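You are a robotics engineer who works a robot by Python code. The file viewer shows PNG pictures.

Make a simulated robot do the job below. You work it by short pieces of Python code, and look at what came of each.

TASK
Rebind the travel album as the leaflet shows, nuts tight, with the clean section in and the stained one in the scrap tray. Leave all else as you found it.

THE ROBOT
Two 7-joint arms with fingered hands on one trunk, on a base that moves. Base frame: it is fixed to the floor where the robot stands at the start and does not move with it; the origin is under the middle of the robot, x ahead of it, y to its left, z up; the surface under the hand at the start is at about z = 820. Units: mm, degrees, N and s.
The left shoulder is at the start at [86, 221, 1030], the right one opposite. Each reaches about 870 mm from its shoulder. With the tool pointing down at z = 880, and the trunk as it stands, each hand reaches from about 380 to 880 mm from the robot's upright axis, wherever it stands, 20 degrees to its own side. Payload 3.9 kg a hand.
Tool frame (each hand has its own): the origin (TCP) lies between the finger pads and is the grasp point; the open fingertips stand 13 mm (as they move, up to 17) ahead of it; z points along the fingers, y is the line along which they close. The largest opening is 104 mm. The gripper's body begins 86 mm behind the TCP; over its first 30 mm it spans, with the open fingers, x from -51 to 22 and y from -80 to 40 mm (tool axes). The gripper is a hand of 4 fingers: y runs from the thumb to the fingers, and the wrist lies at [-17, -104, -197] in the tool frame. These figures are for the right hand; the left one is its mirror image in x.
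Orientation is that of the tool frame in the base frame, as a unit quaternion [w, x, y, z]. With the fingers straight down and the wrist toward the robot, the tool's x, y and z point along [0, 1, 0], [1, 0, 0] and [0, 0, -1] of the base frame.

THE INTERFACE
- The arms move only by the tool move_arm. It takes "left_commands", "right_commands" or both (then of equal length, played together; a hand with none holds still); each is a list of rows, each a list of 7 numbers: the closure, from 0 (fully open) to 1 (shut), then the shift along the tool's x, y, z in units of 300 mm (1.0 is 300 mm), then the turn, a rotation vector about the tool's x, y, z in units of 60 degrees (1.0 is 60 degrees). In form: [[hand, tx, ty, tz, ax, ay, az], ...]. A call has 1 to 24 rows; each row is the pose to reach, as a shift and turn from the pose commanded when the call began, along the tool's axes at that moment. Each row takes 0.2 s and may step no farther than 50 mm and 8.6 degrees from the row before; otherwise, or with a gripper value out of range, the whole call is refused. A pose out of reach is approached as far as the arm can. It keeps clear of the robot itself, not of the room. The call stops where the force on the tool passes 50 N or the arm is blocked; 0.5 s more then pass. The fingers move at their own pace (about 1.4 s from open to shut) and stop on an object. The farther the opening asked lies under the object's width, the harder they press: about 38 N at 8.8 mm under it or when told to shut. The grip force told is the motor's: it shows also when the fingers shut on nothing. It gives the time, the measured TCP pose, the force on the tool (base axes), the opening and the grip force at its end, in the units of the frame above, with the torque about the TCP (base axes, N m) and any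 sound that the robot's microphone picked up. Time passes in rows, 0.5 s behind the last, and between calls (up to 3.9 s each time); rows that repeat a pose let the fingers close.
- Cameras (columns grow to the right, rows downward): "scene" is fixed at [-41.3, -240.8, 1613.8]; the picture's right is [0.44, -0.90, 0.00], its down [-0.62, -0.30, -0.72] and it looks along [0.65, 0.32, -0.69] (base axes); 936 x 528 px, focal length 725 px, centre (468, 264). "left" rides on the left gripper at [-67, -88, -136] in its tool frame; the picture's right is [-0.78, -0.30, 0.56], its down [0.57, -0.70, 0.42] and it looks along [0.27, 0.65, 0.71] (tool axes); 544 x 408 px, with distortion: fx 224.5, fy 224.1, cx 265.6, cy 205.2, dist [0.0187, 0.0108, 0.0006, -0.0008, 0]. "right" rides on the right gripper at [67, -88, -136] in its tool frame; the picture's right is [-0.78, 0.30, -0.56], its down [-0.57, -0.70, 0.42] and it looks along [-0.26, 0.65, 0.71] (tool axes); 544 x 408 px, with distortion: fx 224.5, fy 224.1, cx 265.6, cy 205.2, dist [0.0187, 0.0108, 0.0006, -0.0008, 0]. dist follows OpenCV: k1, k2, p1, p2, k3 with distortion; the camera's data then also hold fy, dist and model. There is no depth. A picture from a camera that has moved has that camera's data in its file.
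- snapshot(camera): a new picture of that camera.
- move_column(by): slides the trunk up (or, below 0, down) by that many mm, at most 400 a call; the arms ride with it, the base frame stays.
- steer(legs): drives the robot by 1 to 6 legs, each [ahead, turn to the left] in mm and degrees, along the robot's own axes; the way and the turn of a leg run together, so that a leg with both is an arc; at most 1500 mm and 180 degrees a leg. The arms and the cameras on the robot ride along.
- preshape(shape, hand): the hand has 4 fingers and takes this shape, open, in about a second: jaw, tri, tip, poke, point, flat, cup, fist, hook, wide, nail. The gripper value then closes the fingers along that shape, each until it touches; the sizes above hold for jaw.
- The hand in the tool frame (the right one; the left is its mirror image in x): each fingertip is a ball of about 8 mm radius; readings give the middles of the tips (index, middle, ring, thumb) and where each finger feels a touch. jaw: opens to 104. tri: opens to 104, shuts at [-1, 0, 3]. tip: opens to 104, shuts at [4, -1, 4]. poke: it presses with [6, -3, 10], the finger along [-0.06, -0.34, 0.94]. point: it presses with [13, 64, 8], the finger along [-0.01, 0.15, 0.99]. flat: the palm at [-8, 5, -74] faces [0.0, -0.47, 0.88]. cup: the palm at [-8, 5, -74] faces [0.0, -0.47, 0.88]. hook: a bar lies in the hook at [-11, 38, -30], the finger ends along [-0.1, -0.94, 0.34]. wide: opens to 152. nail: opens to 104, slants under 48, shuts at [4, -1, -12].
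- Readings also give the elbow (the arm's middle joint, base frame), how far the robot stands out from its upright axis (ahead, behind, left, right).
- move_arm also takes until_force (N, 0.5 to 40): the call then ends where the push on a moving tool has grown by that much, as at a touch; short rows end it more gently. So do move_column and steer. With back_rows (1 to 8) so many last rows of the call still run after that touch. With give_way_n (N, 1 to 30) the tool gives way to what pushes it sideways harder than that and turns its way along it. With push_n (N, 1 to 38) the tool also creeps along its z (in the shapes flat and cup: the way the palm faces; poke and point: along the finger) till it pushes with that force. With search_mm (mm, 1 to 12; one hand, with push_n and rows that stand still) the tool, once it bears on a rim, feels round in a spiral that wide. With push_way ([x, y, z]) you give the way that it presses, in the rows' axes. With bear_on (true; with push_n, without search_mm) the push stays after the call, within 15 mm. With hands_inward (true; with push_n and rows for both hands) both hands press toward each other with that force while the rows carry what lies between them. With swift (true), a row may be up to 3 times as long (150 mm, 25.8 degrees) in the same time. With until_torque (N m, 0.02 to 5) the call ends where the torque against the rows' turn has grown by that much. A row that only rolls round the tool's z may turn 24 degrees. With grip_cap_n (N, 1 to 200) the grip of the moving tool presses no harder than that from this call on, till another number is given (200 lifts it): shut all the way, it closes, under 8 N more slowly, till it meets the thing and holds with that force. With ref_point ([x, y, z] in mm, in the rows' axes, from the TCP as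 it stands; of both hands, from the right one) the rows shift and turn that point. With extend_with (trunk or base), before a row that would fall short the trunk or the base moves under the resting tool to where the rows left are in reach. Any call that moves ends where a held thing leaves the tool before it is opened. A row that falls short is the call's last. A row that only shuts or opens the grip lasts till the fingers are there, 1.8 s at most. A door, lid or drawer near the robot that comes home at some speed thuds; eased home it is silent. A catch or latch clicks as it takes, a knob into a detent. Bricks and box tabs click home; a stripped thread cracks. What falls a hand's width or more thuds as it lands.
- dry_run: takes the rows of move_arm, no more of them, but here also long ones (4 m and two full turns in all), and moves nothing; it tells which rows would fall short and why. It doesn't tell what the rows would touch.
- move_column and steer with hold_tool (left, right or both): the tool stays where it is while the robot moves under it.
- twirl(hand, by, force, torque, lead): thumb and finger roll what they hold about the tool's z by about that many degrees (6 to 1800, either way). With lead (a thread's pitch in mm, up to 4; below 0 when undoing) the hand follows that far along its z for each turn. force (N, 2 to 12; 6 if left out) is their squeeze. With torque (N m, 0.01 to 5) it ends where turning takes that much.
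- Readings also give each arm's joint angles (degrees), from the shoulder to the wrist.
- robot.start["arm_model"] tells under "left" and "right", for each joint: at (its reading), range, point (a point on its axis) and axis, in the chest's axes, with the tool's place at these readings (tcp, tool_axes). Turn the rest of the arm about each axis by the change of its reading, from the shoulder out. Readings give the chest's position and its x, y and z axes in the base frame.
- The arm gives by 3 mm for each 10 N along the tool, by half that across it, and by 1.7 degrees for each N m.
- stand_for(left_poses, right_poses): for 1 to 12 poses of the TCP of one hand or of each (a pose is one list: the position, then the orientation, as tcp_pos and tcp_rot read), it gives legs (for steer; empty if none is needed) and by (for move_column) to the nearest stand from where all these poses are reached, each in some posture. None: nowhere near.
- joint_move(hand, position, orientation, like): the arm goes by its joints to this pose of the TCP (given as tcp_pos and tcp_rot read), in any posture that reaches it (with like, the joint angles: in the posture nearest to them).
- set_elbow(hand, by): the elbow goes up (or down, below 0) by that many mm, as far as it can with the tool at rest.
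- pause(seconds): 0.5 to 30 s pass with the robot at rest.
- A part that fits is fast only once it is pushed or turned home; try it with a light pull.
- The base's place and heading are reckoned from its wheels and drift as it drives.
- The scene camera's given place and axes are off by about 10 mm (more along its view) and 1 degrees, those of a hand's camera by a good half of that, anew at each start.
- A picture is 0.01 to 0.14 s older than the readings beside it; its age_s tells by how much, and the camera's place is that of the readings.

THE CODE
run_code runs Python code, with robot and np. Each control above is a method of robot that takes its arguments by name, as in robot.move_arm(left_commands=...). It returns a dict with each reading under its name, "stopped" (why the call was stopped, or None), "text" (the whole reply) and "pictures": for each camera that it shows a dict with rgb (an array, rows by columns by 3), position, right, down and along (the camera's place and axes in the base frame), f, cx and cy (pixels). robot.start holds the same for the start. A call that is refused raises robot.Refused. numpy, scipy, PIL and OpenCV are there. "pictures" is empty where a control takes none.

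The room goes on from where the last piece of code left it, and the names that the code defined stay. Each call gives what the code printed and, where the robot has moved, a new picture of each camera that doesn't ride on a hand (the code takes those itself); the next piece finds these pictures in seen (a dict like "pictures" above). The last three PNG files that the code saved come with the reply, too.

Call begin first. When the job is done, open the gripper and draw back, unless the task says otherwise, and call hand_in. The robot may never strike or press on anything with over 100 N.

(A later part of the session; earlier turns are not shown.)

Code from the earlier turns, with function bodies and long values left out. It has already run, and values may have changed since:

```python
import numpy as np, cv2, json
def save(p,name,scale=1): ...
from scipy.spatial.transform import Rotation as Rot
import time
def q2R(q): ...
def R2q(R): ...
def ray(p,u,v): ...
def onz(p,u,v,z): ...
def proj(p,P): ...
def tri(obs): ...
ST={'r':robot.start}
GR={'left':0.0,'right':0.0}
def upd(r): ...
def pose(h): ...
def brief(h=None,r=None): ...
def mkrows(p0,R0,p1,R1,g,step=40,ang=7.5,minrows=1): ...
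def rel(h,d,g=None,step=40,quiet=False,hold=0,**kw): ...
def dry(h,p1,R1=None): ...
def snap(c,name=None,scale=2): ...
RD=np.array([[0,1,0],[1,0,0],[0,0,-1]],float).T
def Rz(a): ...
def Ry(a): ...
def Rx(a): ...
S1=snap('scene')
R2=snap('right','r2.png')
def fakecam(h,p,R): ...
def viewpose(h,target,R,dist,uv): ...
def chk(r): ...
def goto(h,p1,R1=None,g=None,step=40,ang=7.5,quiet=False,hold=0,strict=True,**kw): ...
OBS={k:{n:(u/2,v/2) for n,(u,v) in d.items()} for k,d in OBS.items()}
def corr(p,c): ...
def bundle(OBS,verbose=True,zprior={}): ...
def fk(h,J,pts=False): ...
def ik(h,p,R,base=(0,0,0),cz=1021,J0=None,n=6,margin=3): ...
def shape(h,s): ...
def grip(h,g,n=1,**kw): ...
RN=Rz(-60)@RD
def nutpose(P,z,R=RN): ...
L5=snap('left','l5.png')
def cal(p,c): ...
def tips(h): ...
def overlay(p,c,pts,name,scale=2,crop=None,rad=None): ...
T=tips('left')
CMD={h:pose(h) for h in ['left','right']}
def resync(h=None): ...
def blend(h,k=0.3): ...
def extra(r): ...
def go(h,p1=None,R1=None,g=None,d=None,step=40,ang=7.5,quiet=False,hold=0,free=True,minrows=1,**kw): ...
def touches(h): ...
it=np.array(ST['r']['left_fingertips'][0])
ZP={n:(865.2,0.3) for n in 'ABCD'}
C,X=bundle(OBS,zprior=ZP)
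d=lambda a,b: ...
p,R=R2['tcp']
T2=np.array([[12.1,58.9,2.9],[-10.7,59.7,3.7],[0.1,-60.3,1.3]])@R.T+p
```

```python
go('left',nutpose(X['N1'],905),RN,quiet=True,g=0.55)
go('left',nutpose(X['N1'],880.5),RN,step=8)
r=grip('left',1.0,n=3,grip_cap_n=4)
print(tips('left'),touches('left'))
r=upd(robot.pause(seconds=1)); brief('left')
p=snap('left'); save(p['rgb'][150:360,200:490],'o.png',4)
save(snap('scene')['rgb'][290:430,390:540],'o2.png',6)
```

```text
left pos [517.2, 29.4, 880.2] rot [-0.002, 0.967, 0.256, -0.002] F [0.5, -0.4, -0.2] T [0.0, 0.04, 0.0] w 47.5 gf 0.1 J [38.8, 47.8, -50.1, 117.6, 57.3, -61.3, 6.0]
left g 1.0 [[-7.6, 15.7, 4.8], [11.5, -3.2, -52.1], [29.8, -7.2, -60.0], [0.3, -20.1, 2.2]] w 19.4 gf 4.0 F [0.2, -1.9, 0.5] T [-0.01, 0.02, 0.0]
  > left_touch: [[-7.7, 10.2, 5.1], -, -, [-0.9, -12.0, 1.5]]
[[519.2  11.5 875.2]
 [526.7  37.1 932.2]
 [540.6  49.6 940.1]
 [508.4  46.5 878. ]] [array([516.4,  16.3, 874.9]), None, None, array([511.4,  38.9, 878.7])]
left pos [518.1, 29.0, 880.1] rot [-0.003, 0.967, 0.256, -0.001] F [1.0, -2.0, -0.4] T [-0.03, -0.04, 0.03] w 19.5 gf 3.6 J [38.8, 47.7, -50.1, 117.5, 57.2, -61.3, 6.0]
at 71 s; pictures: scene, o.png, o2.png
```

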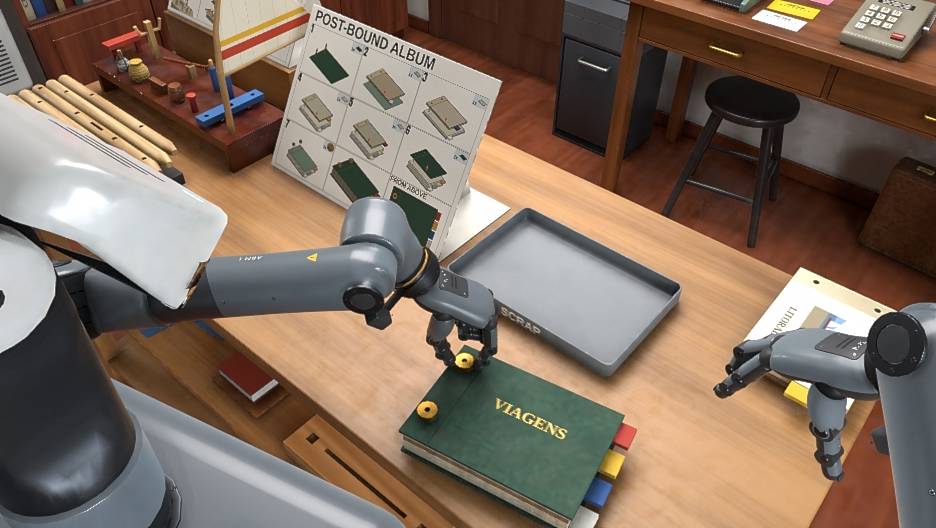

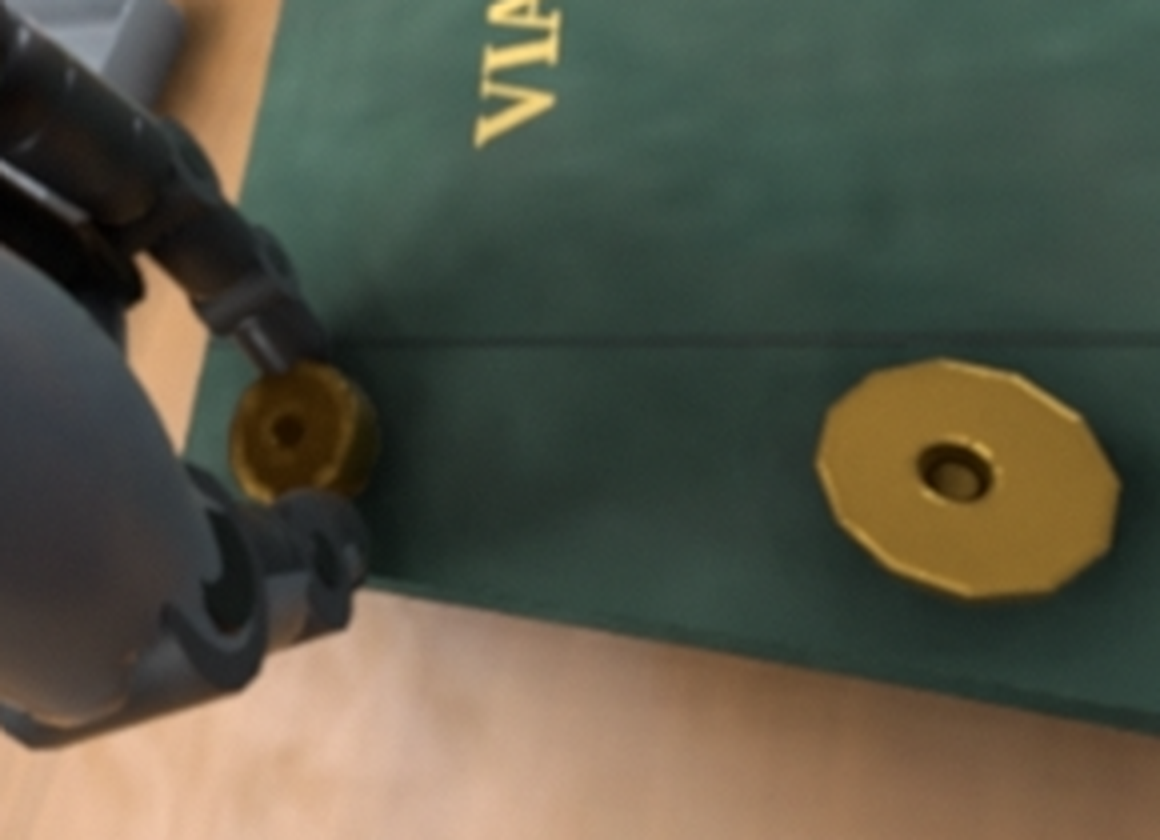

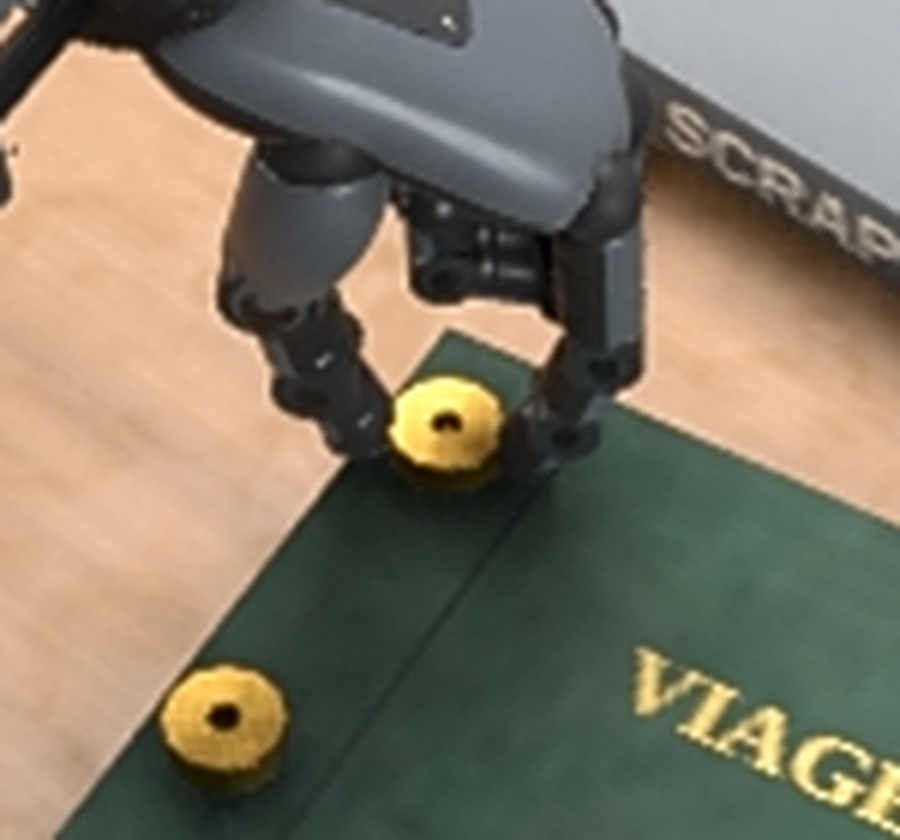

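```python
grip('left',0.65)
go('left',d=[0.8,-1.3,-1.0],quiet=True)
grip('left',1.0,n=2,grip_cap_n=15)
r=upd(robot.pause(seconds=1)); brief('left')
ctr=np.array([-4.0,-0.5,3.0])
def turn_about(h,deg,ctr,n=1,hold=2,dz=0,**kw):
    p,R=CMD[h]; c=p+R@ctr
    R1=Rz(deg)@R; p1=c-R1@ctr+np.array([0,0,dz])
    return go(h,p1,R1,quiet=True,hold=hold,free=False,minrows=n,**kw)
def tq(h,ctr):
    r=ST['r']; p,R=pose(h); F=np.array(r[h+'_wrist_force']); T=np.array(r[h+'_wrist_torque'])
    return T-np.cross(R@ctr/1000,F)
for i in range(8):
    r=turn_about('left',3,ctr,hold=4)
    print(i,r['left_wrist_force'],r['left_wrist_torque'],np.round(tq('left',ctr)[2],3),r['left_grip_width'],r['left_grip_force']); extra(r)
    if abs(tq('left',ctr)[2])>0.3: break
p=snap('left'); save(p['rgb'][150:360,200:490],'o.png',4)
```

```text
left g 0.65 [[-9.2, 25.0, 3.4], [11.4, -4.4, -46.1], [30.3, -6.7, -53.7], [0.3, -26.4, 1.5]] w 38.5 gf 0.1 F [-0.3, -0.5, 0.1] T [-0.03, -0.01, 0.0]
left g 1.0 [[-7.4, 15.0, 4.1], [11.7, -3.3, -53.3], [30.2, -6.7, -61.7], [1.4, -19.3, 2.3]] w 21.3 gf 14.6 F [-0.5, -0.2, -0.7] T [0.02, -0.01, 0.04]
  > left_touch: [[-6.9, 10.3, 4.6], -, -, [0.4, -13.6, 1.4]]
left pos [517.8, 28.2, 879.1] rot [-0.003, 0.966, 0.258, 0.0] F [-0.3, 0.6, 0.5] T [-0.01, -0.01, 0.08] w 20.9 gf 14.7 J [38.8, 47.5, -50.3, 117.3, 57.0, -61.2, 6.0]
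0 [-0.7, 0.6, -0.5] [0.0, -0.01, 0.01] 0.013 20.5 14.9
  > left_mean force: [-0.92, 0.06, -0.41]
  > left_touch: [[-7.1, 10.0, 4.5], -, -, [0.1, -13.3, 2.5]]
  > right_mean force: [-0.24, 0.01, -0.45]
1 [-1.1, -0.4, -0.8] [-0.01, -0.02, -0.04] -0.039 20.5 15.6
  > left_mean force: [-0.98, 0.2, 0.01]
  > left_touch: [[-7.3, 9.8, 3.7], -, -, [0.4, -12.8, 2.0]]
  > right_mean force: [0.28, 0.04, -0.05]
2 [-0.5, 0.6, 0.3] [0.01, 0.04, -0.07] -0.067 20.7 14.5
  > left_mean force: [-0.56, 0.93, -0.05]
  > left_touch: [[-6.4, 10.3, 4.3], -, -, [-1.9, -13.5, 1.6]]
  > right_mean force: [0.3, 0.05, -0.07]
3 [-0.2, -0.3, 0.1] [-0.03, 0.01, -0.03] -0.031 20.9 14.8
  > left_mean force: [0.35, -0.7, 0.48]
  > left_touch: [[-6.9, 10.6, 4.2], -, -, [-1.3, -13.0, 2.2]]
  > right_mean force: [-0.18, -0.13, -0.06]
4 [0.7, -0.4, -0.5] [-0.05, -0.02, 0.0] -0.003 20.8 14.3
  > left_mean force: [0.59, 0.96, 0.18]
  > left_touch: [[-6.6, 10.4, 3.8], -, -, [-0.4, -12.3, 1.7]]
  > right_mean force: [-0.32, 0.13, 0.11]
5 [1.7, 1.7, -0.3] [-0.04, 0.0, -0.03] -0.029 20.8 15.0
  > left_mean force: [1.07, 1.47, -0.04]
  > left_touch: [[-6.7, 10.1, 3.5], -, -, [-0.9, -12.9, 2.3]]
  > right_mean force: [-0.14, -0.02, 0.34]
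6 [0.4, 1.6, -0.3] [0.01, -0.02, -0.06] -0.056 20.8 14.9
  > left_mean force: [0.19, 1.47, 0.22]
  > left_touch: [[-7.4, 10.2, 3.8], -, -, [-1.3, -13.9, 1.8]]
  > right_mean force: [-0.07, -0.04, 0.08]
7 [1.9, 1.5, -0.1] [0.03, -0.02, -0.04] -0.041 20.8 15.4
  > left_mean force: [1.22, 1.11, 0.03]
  > left_touch: [[-6.3, 10.5, 4.1], -, -, [-0.5, -12.8, 2.1]]
  > right_mean force: [0.14, -0.04, 0.09]
at 85 s; pictures: scene, o.png
```

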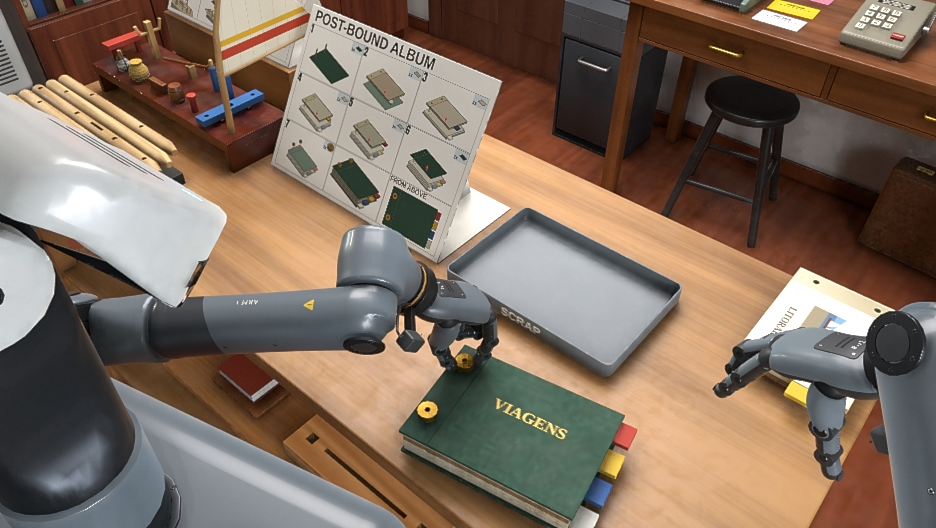

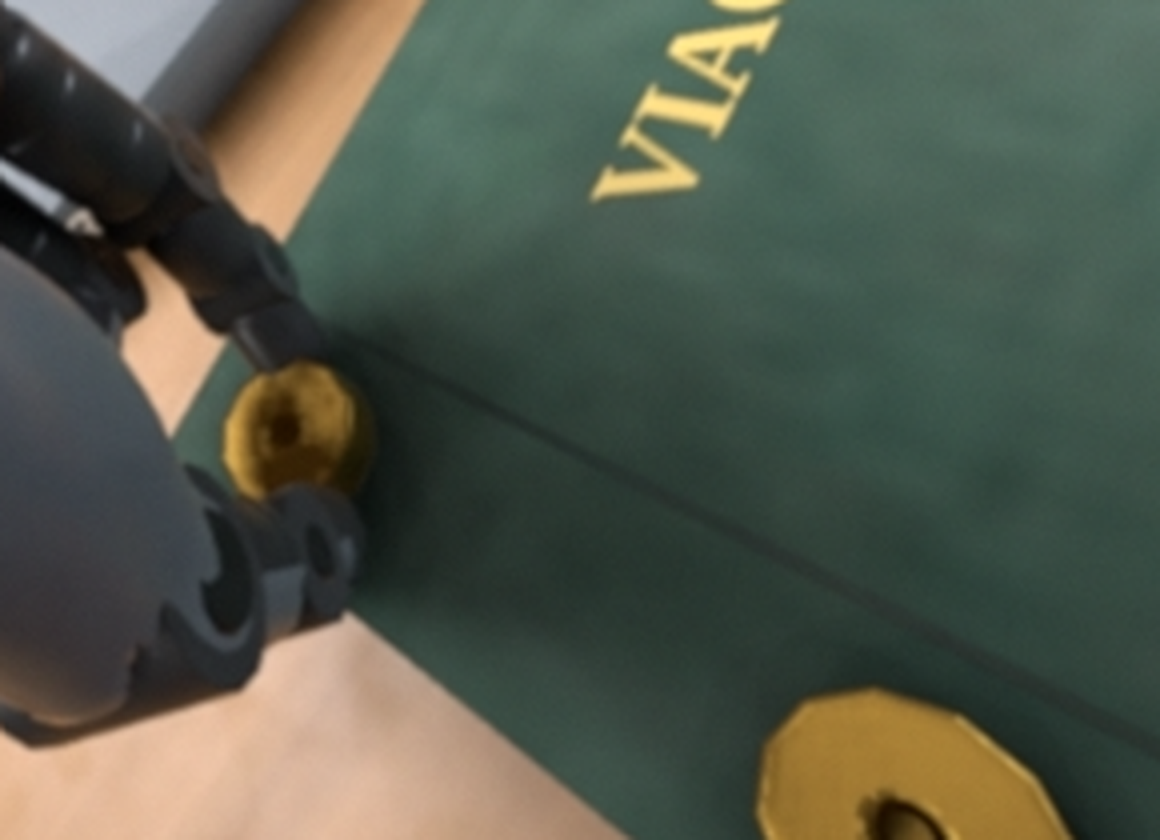

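```python
grip('left',0.68)
turn_about('left',-24,ctr,hold=0)
brief('left')
Pn0=snap('left')
r=upd(robot.twirl(hand='left',by=-360,force=6,lead=-1.0)); brief('left'); extra(r); print(r['left_fingertips']); resync('left')
p=snap('left'); save(np.hstack([Pn0['rgb'][200:320,220:340],p['rgb'][200:320,220:340]]),'o.png',5)
save(snap('scene')['rgb'][290:430,390:540],'o2.png',6)
```

```text
left g 0.68 [[-8.9, 24.2, 4.2], [10.9, -2.9, -47.0], [29.9, -5.7, -54.5], [-0.1, -25.0, 1.7]] w 34.4 gf 0.1 F [0.5, -0.5, 0.2] T [0.01, -0.02, -0.02]
left pos [518.3, 27.9, 879.6] rot [0.0, 0.967, 0.255, 0.001] F [-0.9, 0.0, -0.5] T [0.02, 0.04, -0.03] w 34.4 gf 0.1 J [38.6, 47.6, -50.2, 117.5, 56.9, -61.0, 5.8]
left pos [517.5, 27.5, 879.9] rot [0.001, 0.815, 0.58, -0.002] F [0.8, 0.4, 0.1] T [0.0, -0.03, -0.01] w 32.9 gf 0.0 J [18.5, 17.8, -38.6, 118.0, 8.4, -86.4, 31.4]
  > left_mean force: [-0.18, -0.06, -0.24]
  > right_mean force: [0.06, 0.05, -0.08]
  > fingers rolled: -360.0
  > strokes: 5
[[-8.9, 24.2, 4.2], [11.1, -3.6, -46.7], [29.3, -7.5, -54.0], [0.2, -25.6, 2.7]]
at 132 s; pictures: scene, o.png, o2.png
```

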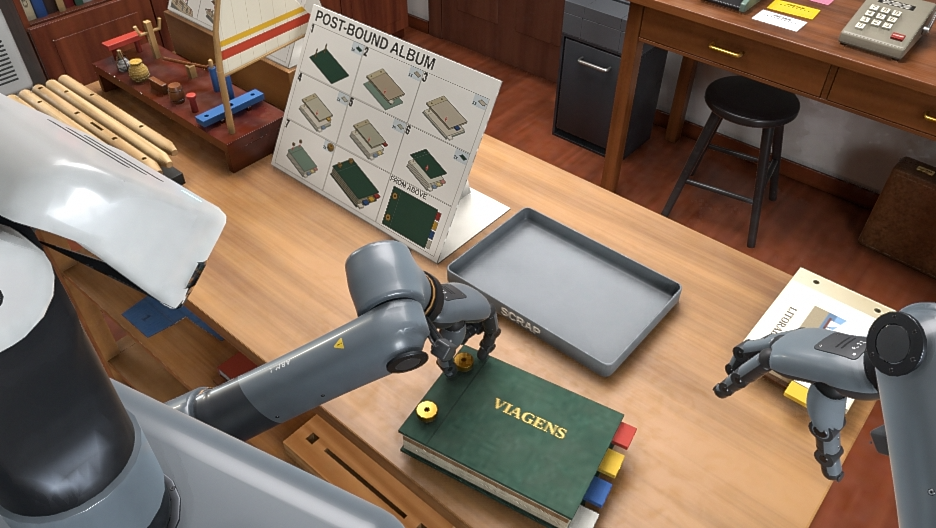

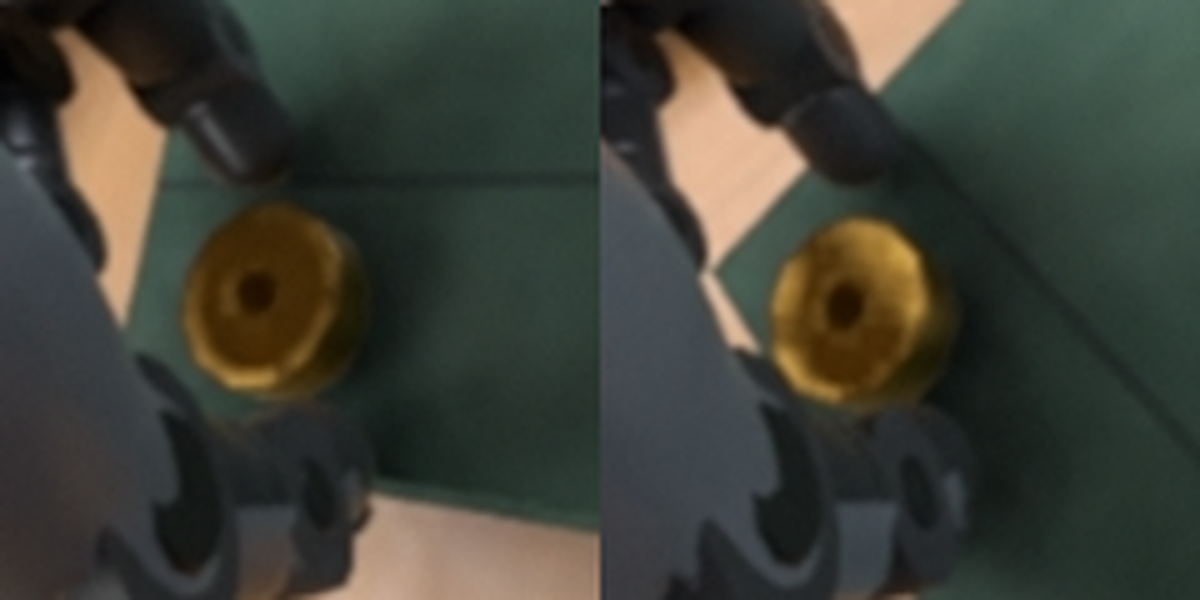

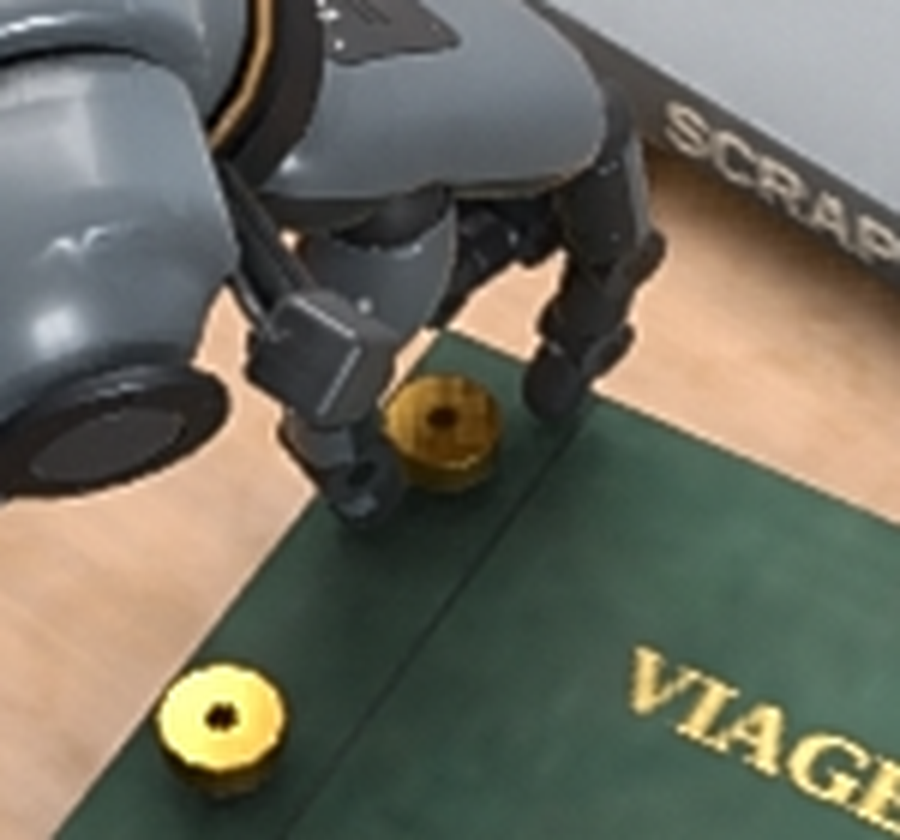

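```python
def rect(p,c,z,x0,x1,y0,y1,s=2.0):
    # top view: up=+x, left=+y
    q=cal(p,c); xs=np.arange(x1,x0,-1/s); ys=np.arange(y1,y0,-1/s)
    XX,YY=np.meshgrid(xs,ys,indexing='ij'); P=np.stack([XX.ravel(),YY.ravel(),np.full(XX.size,z)],1)
    uv=proj(q,P).reshape(XX.shape+(2,)).astype(np.float32)-0.5
    beh=((P-q['position'])@q['along']<5).reshape(XX.shape); uv[beh]=-100
    return cv2.remap(p['rgb'],uv[...,0],uv[...,1],cv2.INTER_CUBIC)
def track(p,P,ref=None,w=14,m=10):
    ref=ref or S1; s=3.0
    a=rect(ref,'scene',P[2],P[0]-w,P[0]+w,P[1]-w,P[1]+w,s); b=rect(p,'scene',P[2],P[0]-w-m,P[0]+w+m,P[1]-w-m,P[1]+w+m,s)
    R=cv2.matchTemplate(b,a,cv2.TM_CCOEFF_NORMED); _,mx,_,(j,i)=cv2.minMaxLoc(R)
    def sub(a,b,c): return 0.5*(a-c)/(a-2*b+c)
    di=sub(R[i-1,j],R[i,j],R[i+1,j]) if 0<i<R.shape[0]-1 else 0; dj=sub(R[i,j-1],R[i,j],R[i,j+1]) if 0<j<R.shape[1]-1 else 0
    return np.array([-(i+di-m*s)/s,-(j+dj-m*s)/s]),round(mx,2)
def albshift(p=None):
    p=p or snap('scene')
    with np.printoptions(precision=2):
        print({n:track(p,X[n]) for n in ['A','B','C','D','N1','N2']})
albshift()
print(ST['r']['left_elbow'])
t0=time.time()
NC=np.array([514.2,28.2,878.8+1.2])
def at_nut(h,c,yaw,ztcp,ctr):
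    R=Rz(yaw)@RD; p=np.array([c[0],c[1],0])-R@ctr; p[2]=ztcp; return p,R
def arc(h,c,yaw0,yaw1,z0,z1,ctr,g,ang=8.3,hold=0,**kw):
    n=int(np.ceil(abs(yaw1-yaw0)/ang)); p0,R0=CMD[h]; rows=[]
    for i in range(1,n+1):
        p,R=at_nut(h,c,yaw0+(yaw1-yaw0)*i/n,z0+(z1-z0)*i/n,ctr)
        rows.append([float(g)]+list(map(float,R0.T@(p-p0)/300))+list(map(float,Rot.from_matrix(R0.T@R).as_rotvec(degrees=True)/60)))
    rows+=[rows[-1]]*hold; GR[h]=g
    r=upd(robot.move_arm(**{h+'_commands':rows},**kw))
    if chk(r):
        resync(h); brief(h); extra(r)
        if 'until_torque' not in kw or 'out of reach' in r['text']: raise RuntimeError('arc short')
    else: CMD[h]=(p,R)
    return r
def yawof(h):
    R=pose(h)[1]; return np.degrees(np.arctan2(R[1,1],R[0,1]))
def meanF(h):
    r=ST['r']
    for l in r['text'].split('\n'):
        if l.startswith(h+'_mean force'): return np.array(eval(l.split(':')[1]))
    return np.array(r[h+'_wrist_force'])
y0=yawof('left')
go('left',*at_nut('left',NC,y0,880.3,ctr),g=0.66,quiet=True)
arc('left',NC,y0,-125,880.3,880.3,ctr,0.66); blend('left'); brief('left'); print(ST['r']['left_elbow'])
p=snap('left'); save(p['rgb'][200:320,220:340],'o.png',5)
print(time.time()-t0)
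```

```text
{'A': (array([-1.41, -6.26], dtype=float32), 0.45), 'B': (array([-0.25,  0.41], dtype=float32), 0.99), 'C': (array([0.6 , 1.09], dtype=float32), 1.0), 'D': (array([-0.03,  0.17], dtype=float32), 0.96), 'N1': (array([-0.42,  0.77], dtype=float32), 0.33), 'N2': (array([-0.33,  0.61], dtype=float32), 0.95)}
[191.4, 287.7, 925.1]
left pos [516.0, 25.1, 880.7] rot [0.001, 0.953, -0.303, 0.001] F [-0.1, -0.1, 0.2] T [0.0, 0.0, -0.02] w 33.9 gf 0.0 J [44.9, 25.7, -34.5, 90.0, 85.0, -98.6, -69.1]
[306.9, 300.3, 1017.1]
4.8137428760528564
at 136 s; pictures: scene, o.png
```

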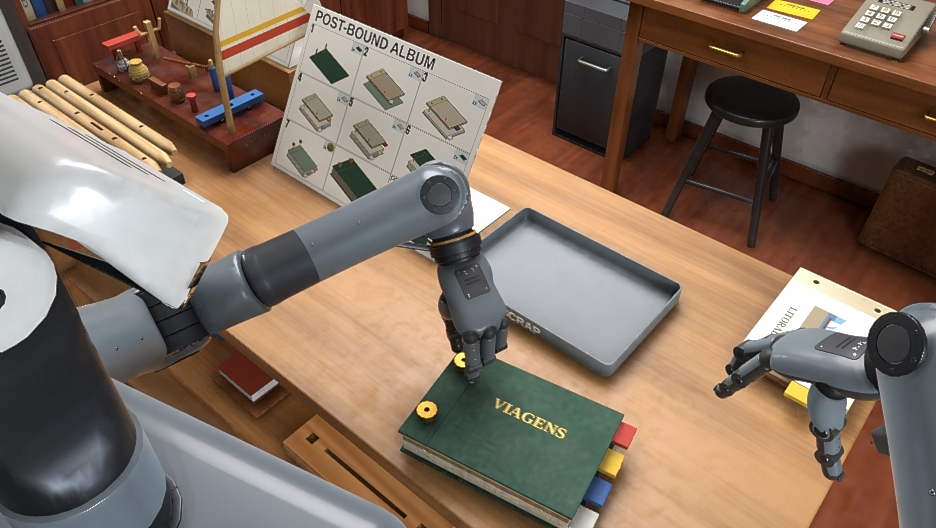

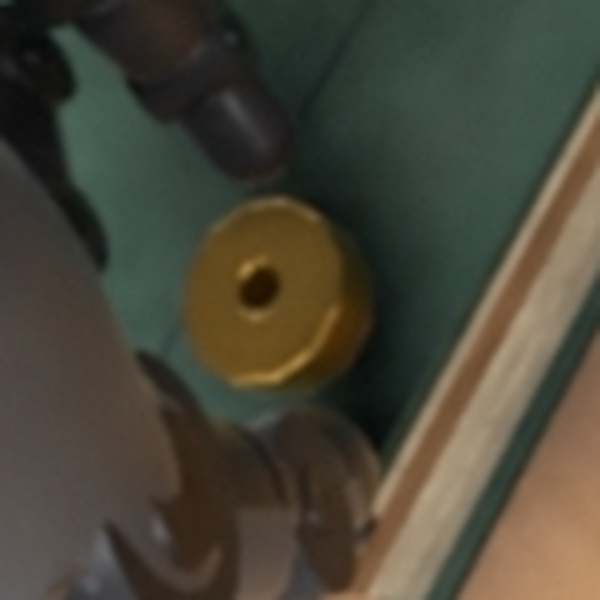

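```python
def qgrip(h,g,n=1,**kw):
    GR[h]=g; r=upd(robot.move_arm(**{h+'_commands':[[float(g),0,0,0,0,0,0]]*n},**kw)); return r
def sounds(r):
    return [l for l in r['text'].split('\n') if any(w in l.lower() for w in('sound','heard','click','thud','crack'))]
YA,YB=-125,-35
def undo_strokes(c,z,n,pitch=1.0,h='left',pull=1.5):
    for i in range(n):
        qgrip(h,1.0,1,grip_cap_n=8); r=qgrip(h,1.0,4); F0=meanF(h); s=sounds(r)
        if r[h+'_grip_width']<15: raise RuntimeError('nut missed')
        r=arc(h,c,YA,YB,z,z+pitch/4,ctr,1.0,hold=4); F1=meanF(h); s+=sounds(r); z+=pitch/4
        r=go(h,d=[0,0,pull],quiet=True,free=False,hold=5); F2=meanF(h); s+=sounds(r)
        print(i,'z %.2f'%z,'F0',F0,'F1',F1,'Fpull',F2,'w',r[h+'_grip_width'],s)
        if F2[2]>-1.0 and F2[2]-F1[2]>-0.8:
            print('seems free'); return z,True
        go(h,d=[0,0,-pull],quiet=True,free=False)
        qgrip(h,0.67); blend(h,0.15)
        arc(h,c,YB,YA,z,z,ctr,0.67); blend(h,0.15)
    return z,False
z,free=undo_strokes(NC,880.3,4)
p=snap('left'); save(p['rgb'][200:320,220:340],'o.png',5); albshift()
```

```text
0 z 880.55 F0 [-0.5 -0.1  0.2] F1 [ 1.4 -1.9  0.3] Fpull [ 1.1 -2.3 -0.8] w 17.8 []
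1 z 880.80 F0 [-1.2 -1.   0.3] F1 [ 2.6 -0.1 -0.2] Fpull [ 2.3  0.5 -1. ] w 20.1 []
seems free
{'A': (array([-1.36,  0.55], dtype=float32), 0.68), 'B': (array([-0.7 ,  0.77], dtype=float32), 0.97), 'C': (array([0.7 , 1.59], dtype=float32), 1.0), 'D': (array([-0.01,  0.27], dtype=float32), 0.96), 'N1': (array([0.23, 1.41], dtype=float32), 0.46), 'N2': (array([-0.78,  0.84], dtype=float32), 0.92)}
at 154 s; pictures: scene, o.png
```

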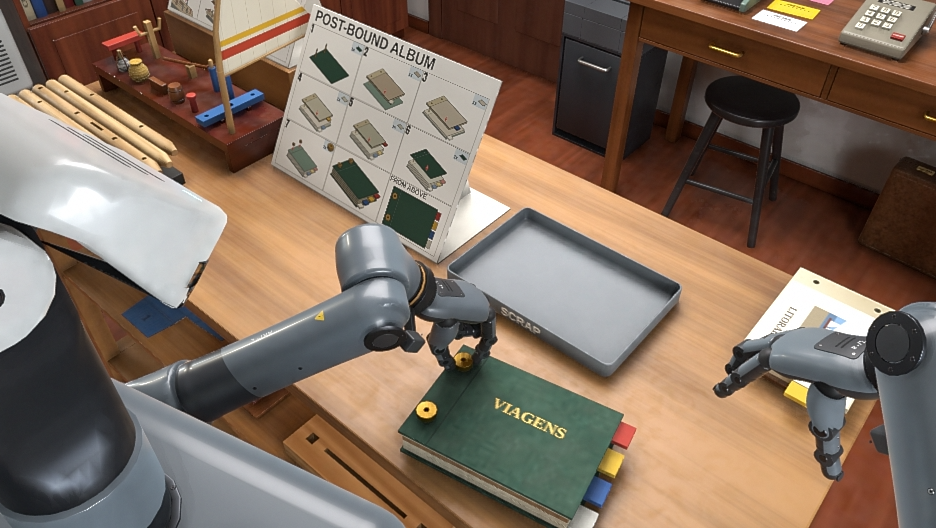

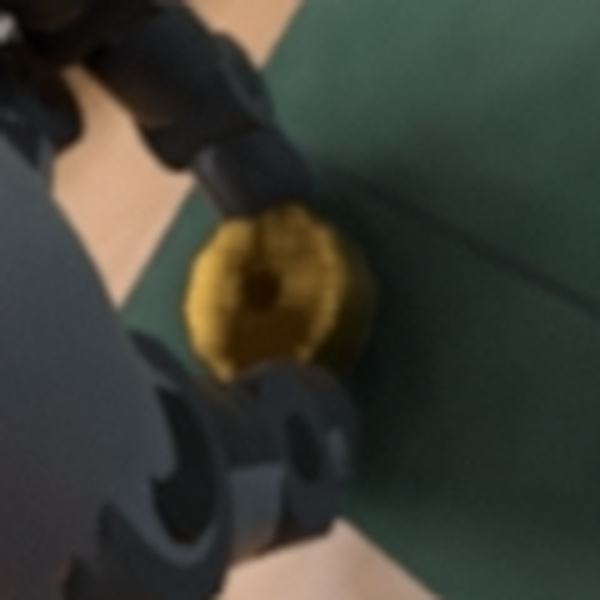

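```python
for i in range(3):
    r=go('left',d=[0,0,1.0],quiet=True,free=False,hold=6); print(r['left_tcp_pos'],meanF('left'),r['left_fingertips'][0],r['left_fingertips'][3],r['left_grip_width'])
albshift()
p=snap('left'); save(p['rgb'][200:320,220:340],'o.png',5)
r=go('left',d=[0,0,-4.5],quiet=True,free=False,hold=6); print(r['left_tcp_pos'],meanF('left'))
```

```text
[519.3, 31.5, 882.7] [ 1.6  0.6 -3.7] [-7.9, 15.0, 4.0] [0.2, -20.2, 1.9] 20.1
[516.9, 32.6, 882.4] [ 1.   1.4 -5.6] [-7.9, 15.0, 4.0] [0.2, -20.2, 1.9] 19.8
[517.8, 31.9, 884.4] [ 0.3 -0.4 -5.6] [-7.9, 15.0, 4.0] [-0.8, -19.9, 2.0] 20.1
{'A': (array([-1.62,  0.97], dtype=float32), 0.78), 'B': (array([-1.28,  0.63], dtype=float32), 0.97), 'C': (array([0.64, 1.75], dtype=float32), 1.0), 'D': (array([-0.04,  0.24], dtype=float32), 0.96), 'N1': (array([-0.24,  1.51], dtype=float32), 0.54), 'N2': (array([-1.35,  0.83], dtype=float32), 0.91)}
[517.7, 32.1, 882.7] [1.3 0.6 1.2]
at 160 s; pictures: scene, o.png
```

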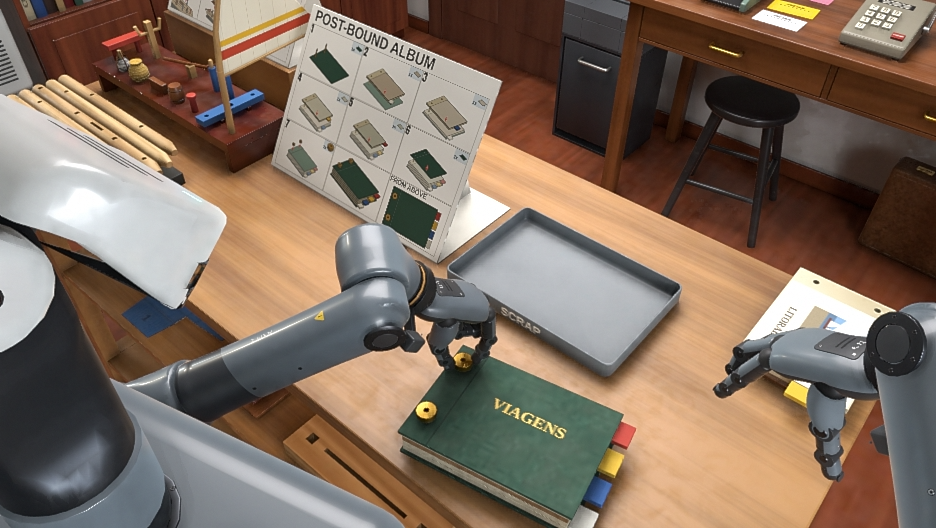

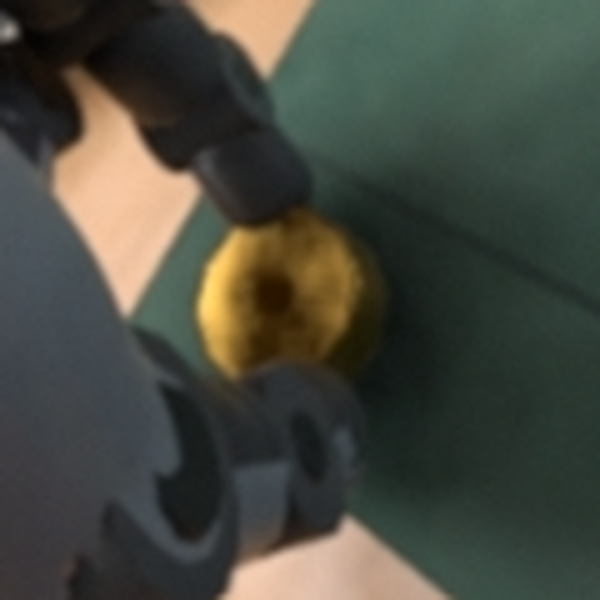

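```python
qgrip('left',0.67); resync('left')
resync('right')
RH=Rz(70)@RD
go('right',[455,-110,960],RH,g=0.9,quiet=True)
go('right',[455,-110,888],RH,quiet=True)
r=go('right',[455,-110,870],RH,step=1.5,until_force=2.0); print(touches('right'))
r=upd(robot.move_arm(right_commands=[[0.9,0,0,0,0,0,0]]*8,push_n=10,bear_on=True)); brief('right'); extra(r); resync('right')
albshift()
p=snap('left'); save(p['rgb'][200:320,220:340],'o.png',5)
```

```text
right pos [455.4, -110.5, 879.3] rot [-0.002, 0.175, 0.985, 0.0] F [-1.0, 0.5, 1.4] T [-0.03, 0.01, -0.04] w 9.6 gf 0.2 J [15.2, 49.8, -27.4, 129.3, 65.1, -72.0, -16.8]
STOPPED: stopped in row 9 (right hand): the force on the tool changed by as much as was asked; the commanded pose now lies on the row's line, as far along as the tool got
  > right_touch: [-, -, -, [3.4, -17.7, 12.2]]
  > stopped in row 9 (right hand): the force on the tool changed by as much as was asked; the commanded pose now lies on the row's line, as far along as the tool got
[None, None, None, array([ 446.1, -125.9,  867.1])]
right pos [455.2, -110.1, 878.0] rot [0.001, 0.173, 0.985, -0.002] F [-0.4, -1.9, 11.6] T [-0.16, 0.12, 0.02] w 11.7 gf 0.1 J [15.4, 49.7, -27.7, 129.1, 64.9, -71.9, -16.8]
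  > left_mean force: [-0.12, -0.09, 0.12]
  > right_mean force: [-0.5, -0.97, 9.17]
  > right_still pressing with: 10
  > right_touch: [-, -, -, [4.1, -18.1, 13.1]]
{'A': (array([-2.71, -9.67], dtype=float32), 0.48), 'B': (array([-1.29,  0.61], dtype=float32), 0.97), 'C': (array([2.61, 4.06], dtype=float32), 0.72), 'D': (array([0.  , 0.14], dtype=float32), 0.9), 'N1': (array([-0.52,  1.74], dtype=float32), 0.42), 'N2': (array([-1.43,  0.83], dtype=float32), 0.9)}
at 168 s; pictures: scene, o.png
```

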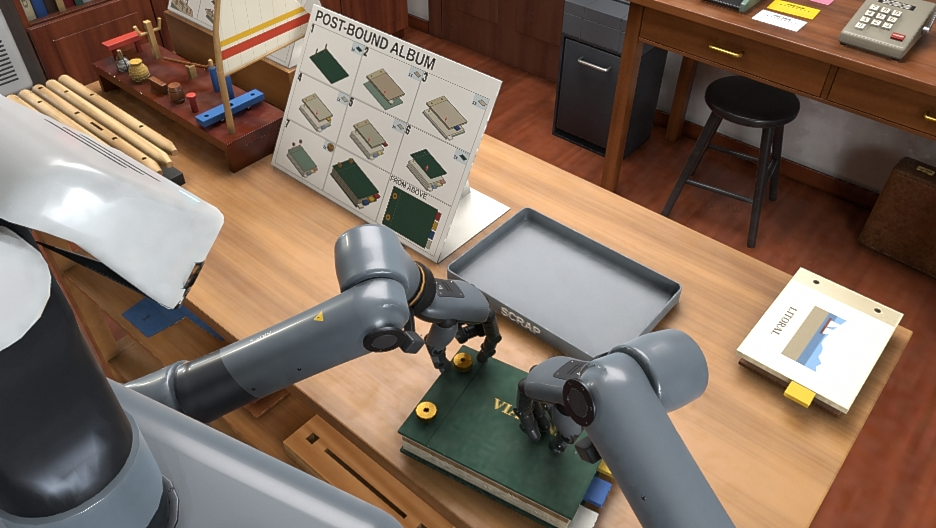

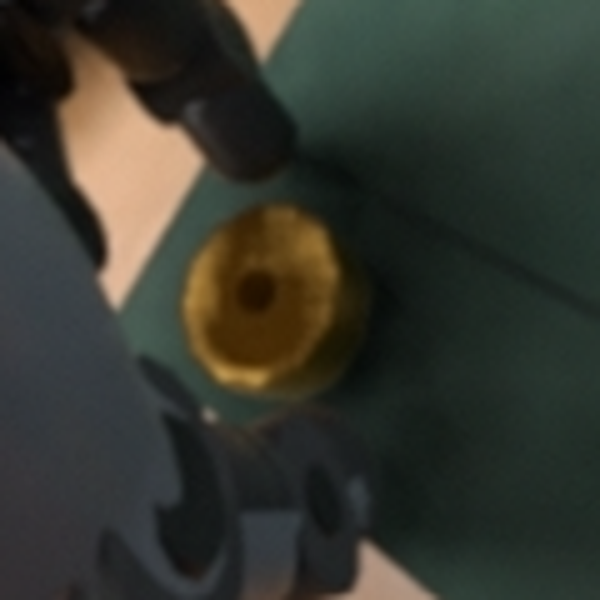

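```python
p,R=pose('left'); print(p,p+R@ctr)
NC=np.array([513.4,28.2,881])
def undo_strokes(c,z,n,pitch=1.25,h='left',pull=2.8):
    for i in range(n):
        qgrip(h,1.0,1,grip_cap_n=9); r=qgrip(h,1.0,4); F0=meanF(h); s=sounds(r)
        if r[h+'_grip_width']<15: raise RuntimeError('nut missed')
        r=arc(h,c,YA,YB,z,z+pitch/4,ctr,1.0,hold=4); F1=meanF(h); s+=sounds(r); z+=pitch/4
        r=go(h,d=[0,0,pull],quiet=True,free=False,hold=5); F2=meanF(h); s+=sounds(r)
        print(i,'z %.2f'%z,'F0',F0,'F1',F1,'Fpull',F2,'w',r[h+'_grip_width'],s)
        if F2[2]>-1.2:
            print('seems free'); return z,True
        go(h,d=[0,0,-pull],quiet=True,free=False)
        qgrip(h,0.67); blend(h,0.15)
        arc(h,c,YB,YA,z,z,ctr,0.67); blend(h,0.15)
    return z,False
z=881.2
arc('left',NC,YB,YA,z,z,ctr,0.67); blend('left')
pa=snap('left')
z,free=undo_strokes(NC,z,6)
p=snap('left'); save(np.hstack([pa['rgb'][200:320,220:340],p['rgb'][200:320,220:340]]),'o.png',5); albshift(); brief()
```

```text
[516.2  31.3 882.6] [513.5  28.3 879.6]
0 z 881.51 F0 [-1.1 -0.8  0.2] F1 [2.5 0.5 1.6] Fpull [ 3.1  1.2 -1.2] w 17.0 []
1 z 881.83 F0 [-1.4 -0.2  0. ] F1 [0.7 1.1 0.1] Fpull [ 0.6  1.5 -3.6] w 16.3 []
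2 z 882.14 F0 [0.2 0.9 0.1] F1 [0.6 2.9 0.1] Fpull [ 1.   2.9 -2.5] w 19.4 []
3 z 882.45 F0 [0.3 0.9 0.2] F1 [ 0.6  2.6 -0. ] Fpull [ 2.   2.6 -3.1] w 20.4 []
4 z 882.76 F0 [-0.1  0.3  0.3] F1 [ 1.2  1.2 -0.1] Fpull [ 0.9  1.3 -3.2] w 20.1 []
5 z 883.08 F0 [-0.3  0.2  0.1] F1 [2.8 1.8 0.1] Fpull [ 3.4  2.1 -2.5] w 20.5 []
{'A': (array([-2.38, 10.  ]), 0.22), 'B': (array([-1.62,  0.4 ], dtype=float32), 0.98), 'C': (array([1.54, 4.64], dtype=float32), 0.71), 'D': (array([0.11, 0.03], dtype=float32), 0.89), 'N1': (array([0.52, 1.52], dtype=float32), 0.39), 'N2': (array([-1.59,  0.75], dtype=float32), 0.9)}
left pos [517.7, 24.7, 882.4] rot [0.0, 0.953, -0.302, 0.001] F [0.5, 0.6, -0.6] T [0.01, 0.0, -0.01] w 33.3 gf 0.0 J [49.5, 31.2, -41.6, 89.8, 92.0, -92.5, -68.8]
right pos [455.7, -109.4, 878.5] rot [0.001, 0.175, 0.985, -0.003] F [-0.2, -1.1, 9.2] T [-0.16, 0.09, 0.0] w 12.4 gf 0.0 J [15.4, 49.9, -27.7, 129.3, 64.8, -71.8, -16.7]
at 244 s; pictures: scene, o.png
```

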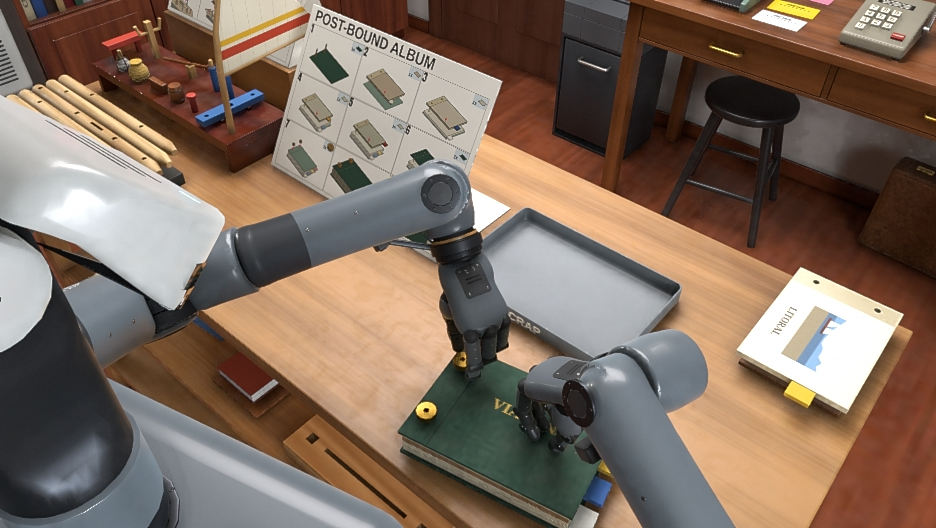

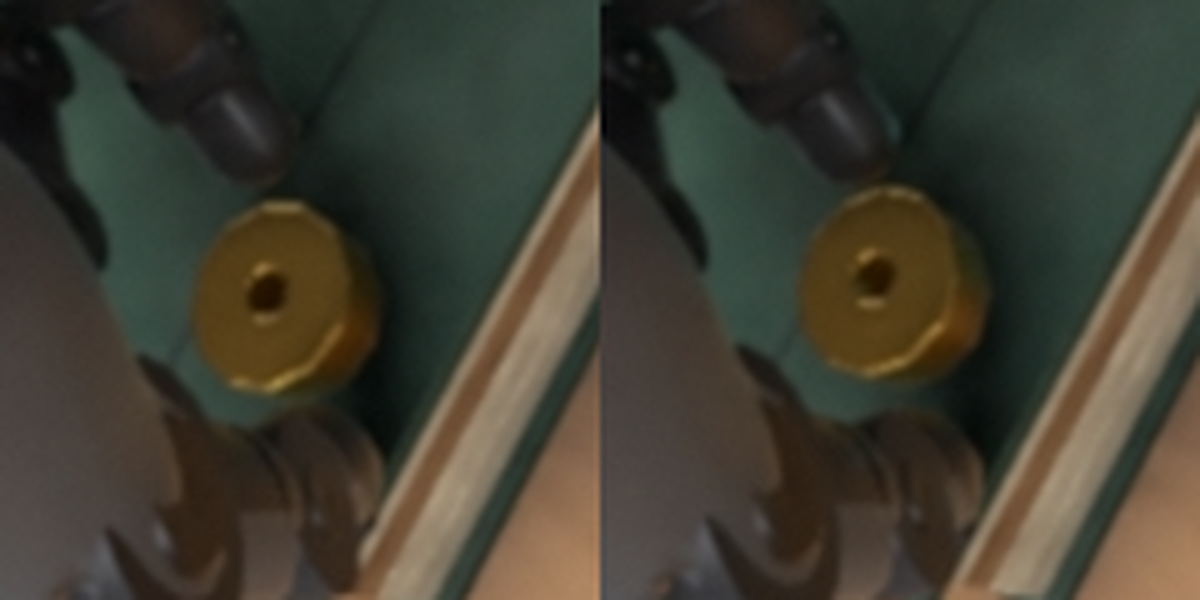

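```python
Ra=snap('right')
z,free=undo_strokes(NC,z,8)
Rb=snap('right','r.png'); 
u,v=proj(cal(Rb,'right'),NC)[0].astype(int)
save(np.hstack([Ra['rgb'][max(0,v-40):v+40,u-50:u+50],Rb['rgb'][max(0,v-40):v+40,u-50:u+50]]),'o2.png',6)
p=snap('left'); save(p['rgb'][200:320,220:340],'o.png',5); brief()
```

```text
0 z 883.39 F0 [-0.4  0.6  0. ] F1 [1.1 3.3 0.2] Fpull [ 2.   2.9 -2.4] w 17.7 []
1 z 883.70 F0 [-0.1  0.8 -0.1] F1 [ 1.   2.4 -0.2] Fpull [ 2.3  2.5 -2.9] w 19.9 []
2 z 884.01 F0 [0.1 0.7 0.2] F1 [ 0.   2.2 -0.3] Fpull [ 1.8  2.7 -3.2] w 21.3 []
3 z 884.33 F0 [0.2 1.1 0.1] F1 [-0.6  2.4 -0.1] Fpull [-0.1  2.2 -2.9] w 20.2 []
4 z 884.64 F0 [ 0.6  1.8 -0.1] F1 [0.1 2.2 0.3] Fpull [-0.   1.3 -0.5] w 20.0 []
seems free
left pos [515.9, 31.4, 887.0] rot [0.0, 0.886, 0.464, -0.001] F [-0.1, 1.8, -0.5] T [0.0, -0.01, 0.01] w 20.0 gf 5.9 J [29.5, 38.5, -45.9, 121.4, 31.2, -74.1, 31.5]
right pos [455.1, -109.7, 878.4] rot [0.001, 0.175, 0.985, -0.002] F [-0.1, -0.4, 10.0] T [-0.13, 0.09, 0.0] w 10.6 gf 0.1 J [15.4, 49.9, -27.8, 129.3, 64.8, -71.7, -16.7]
at 298 s; pictures: scene, r.png, o2.png, o.png
```

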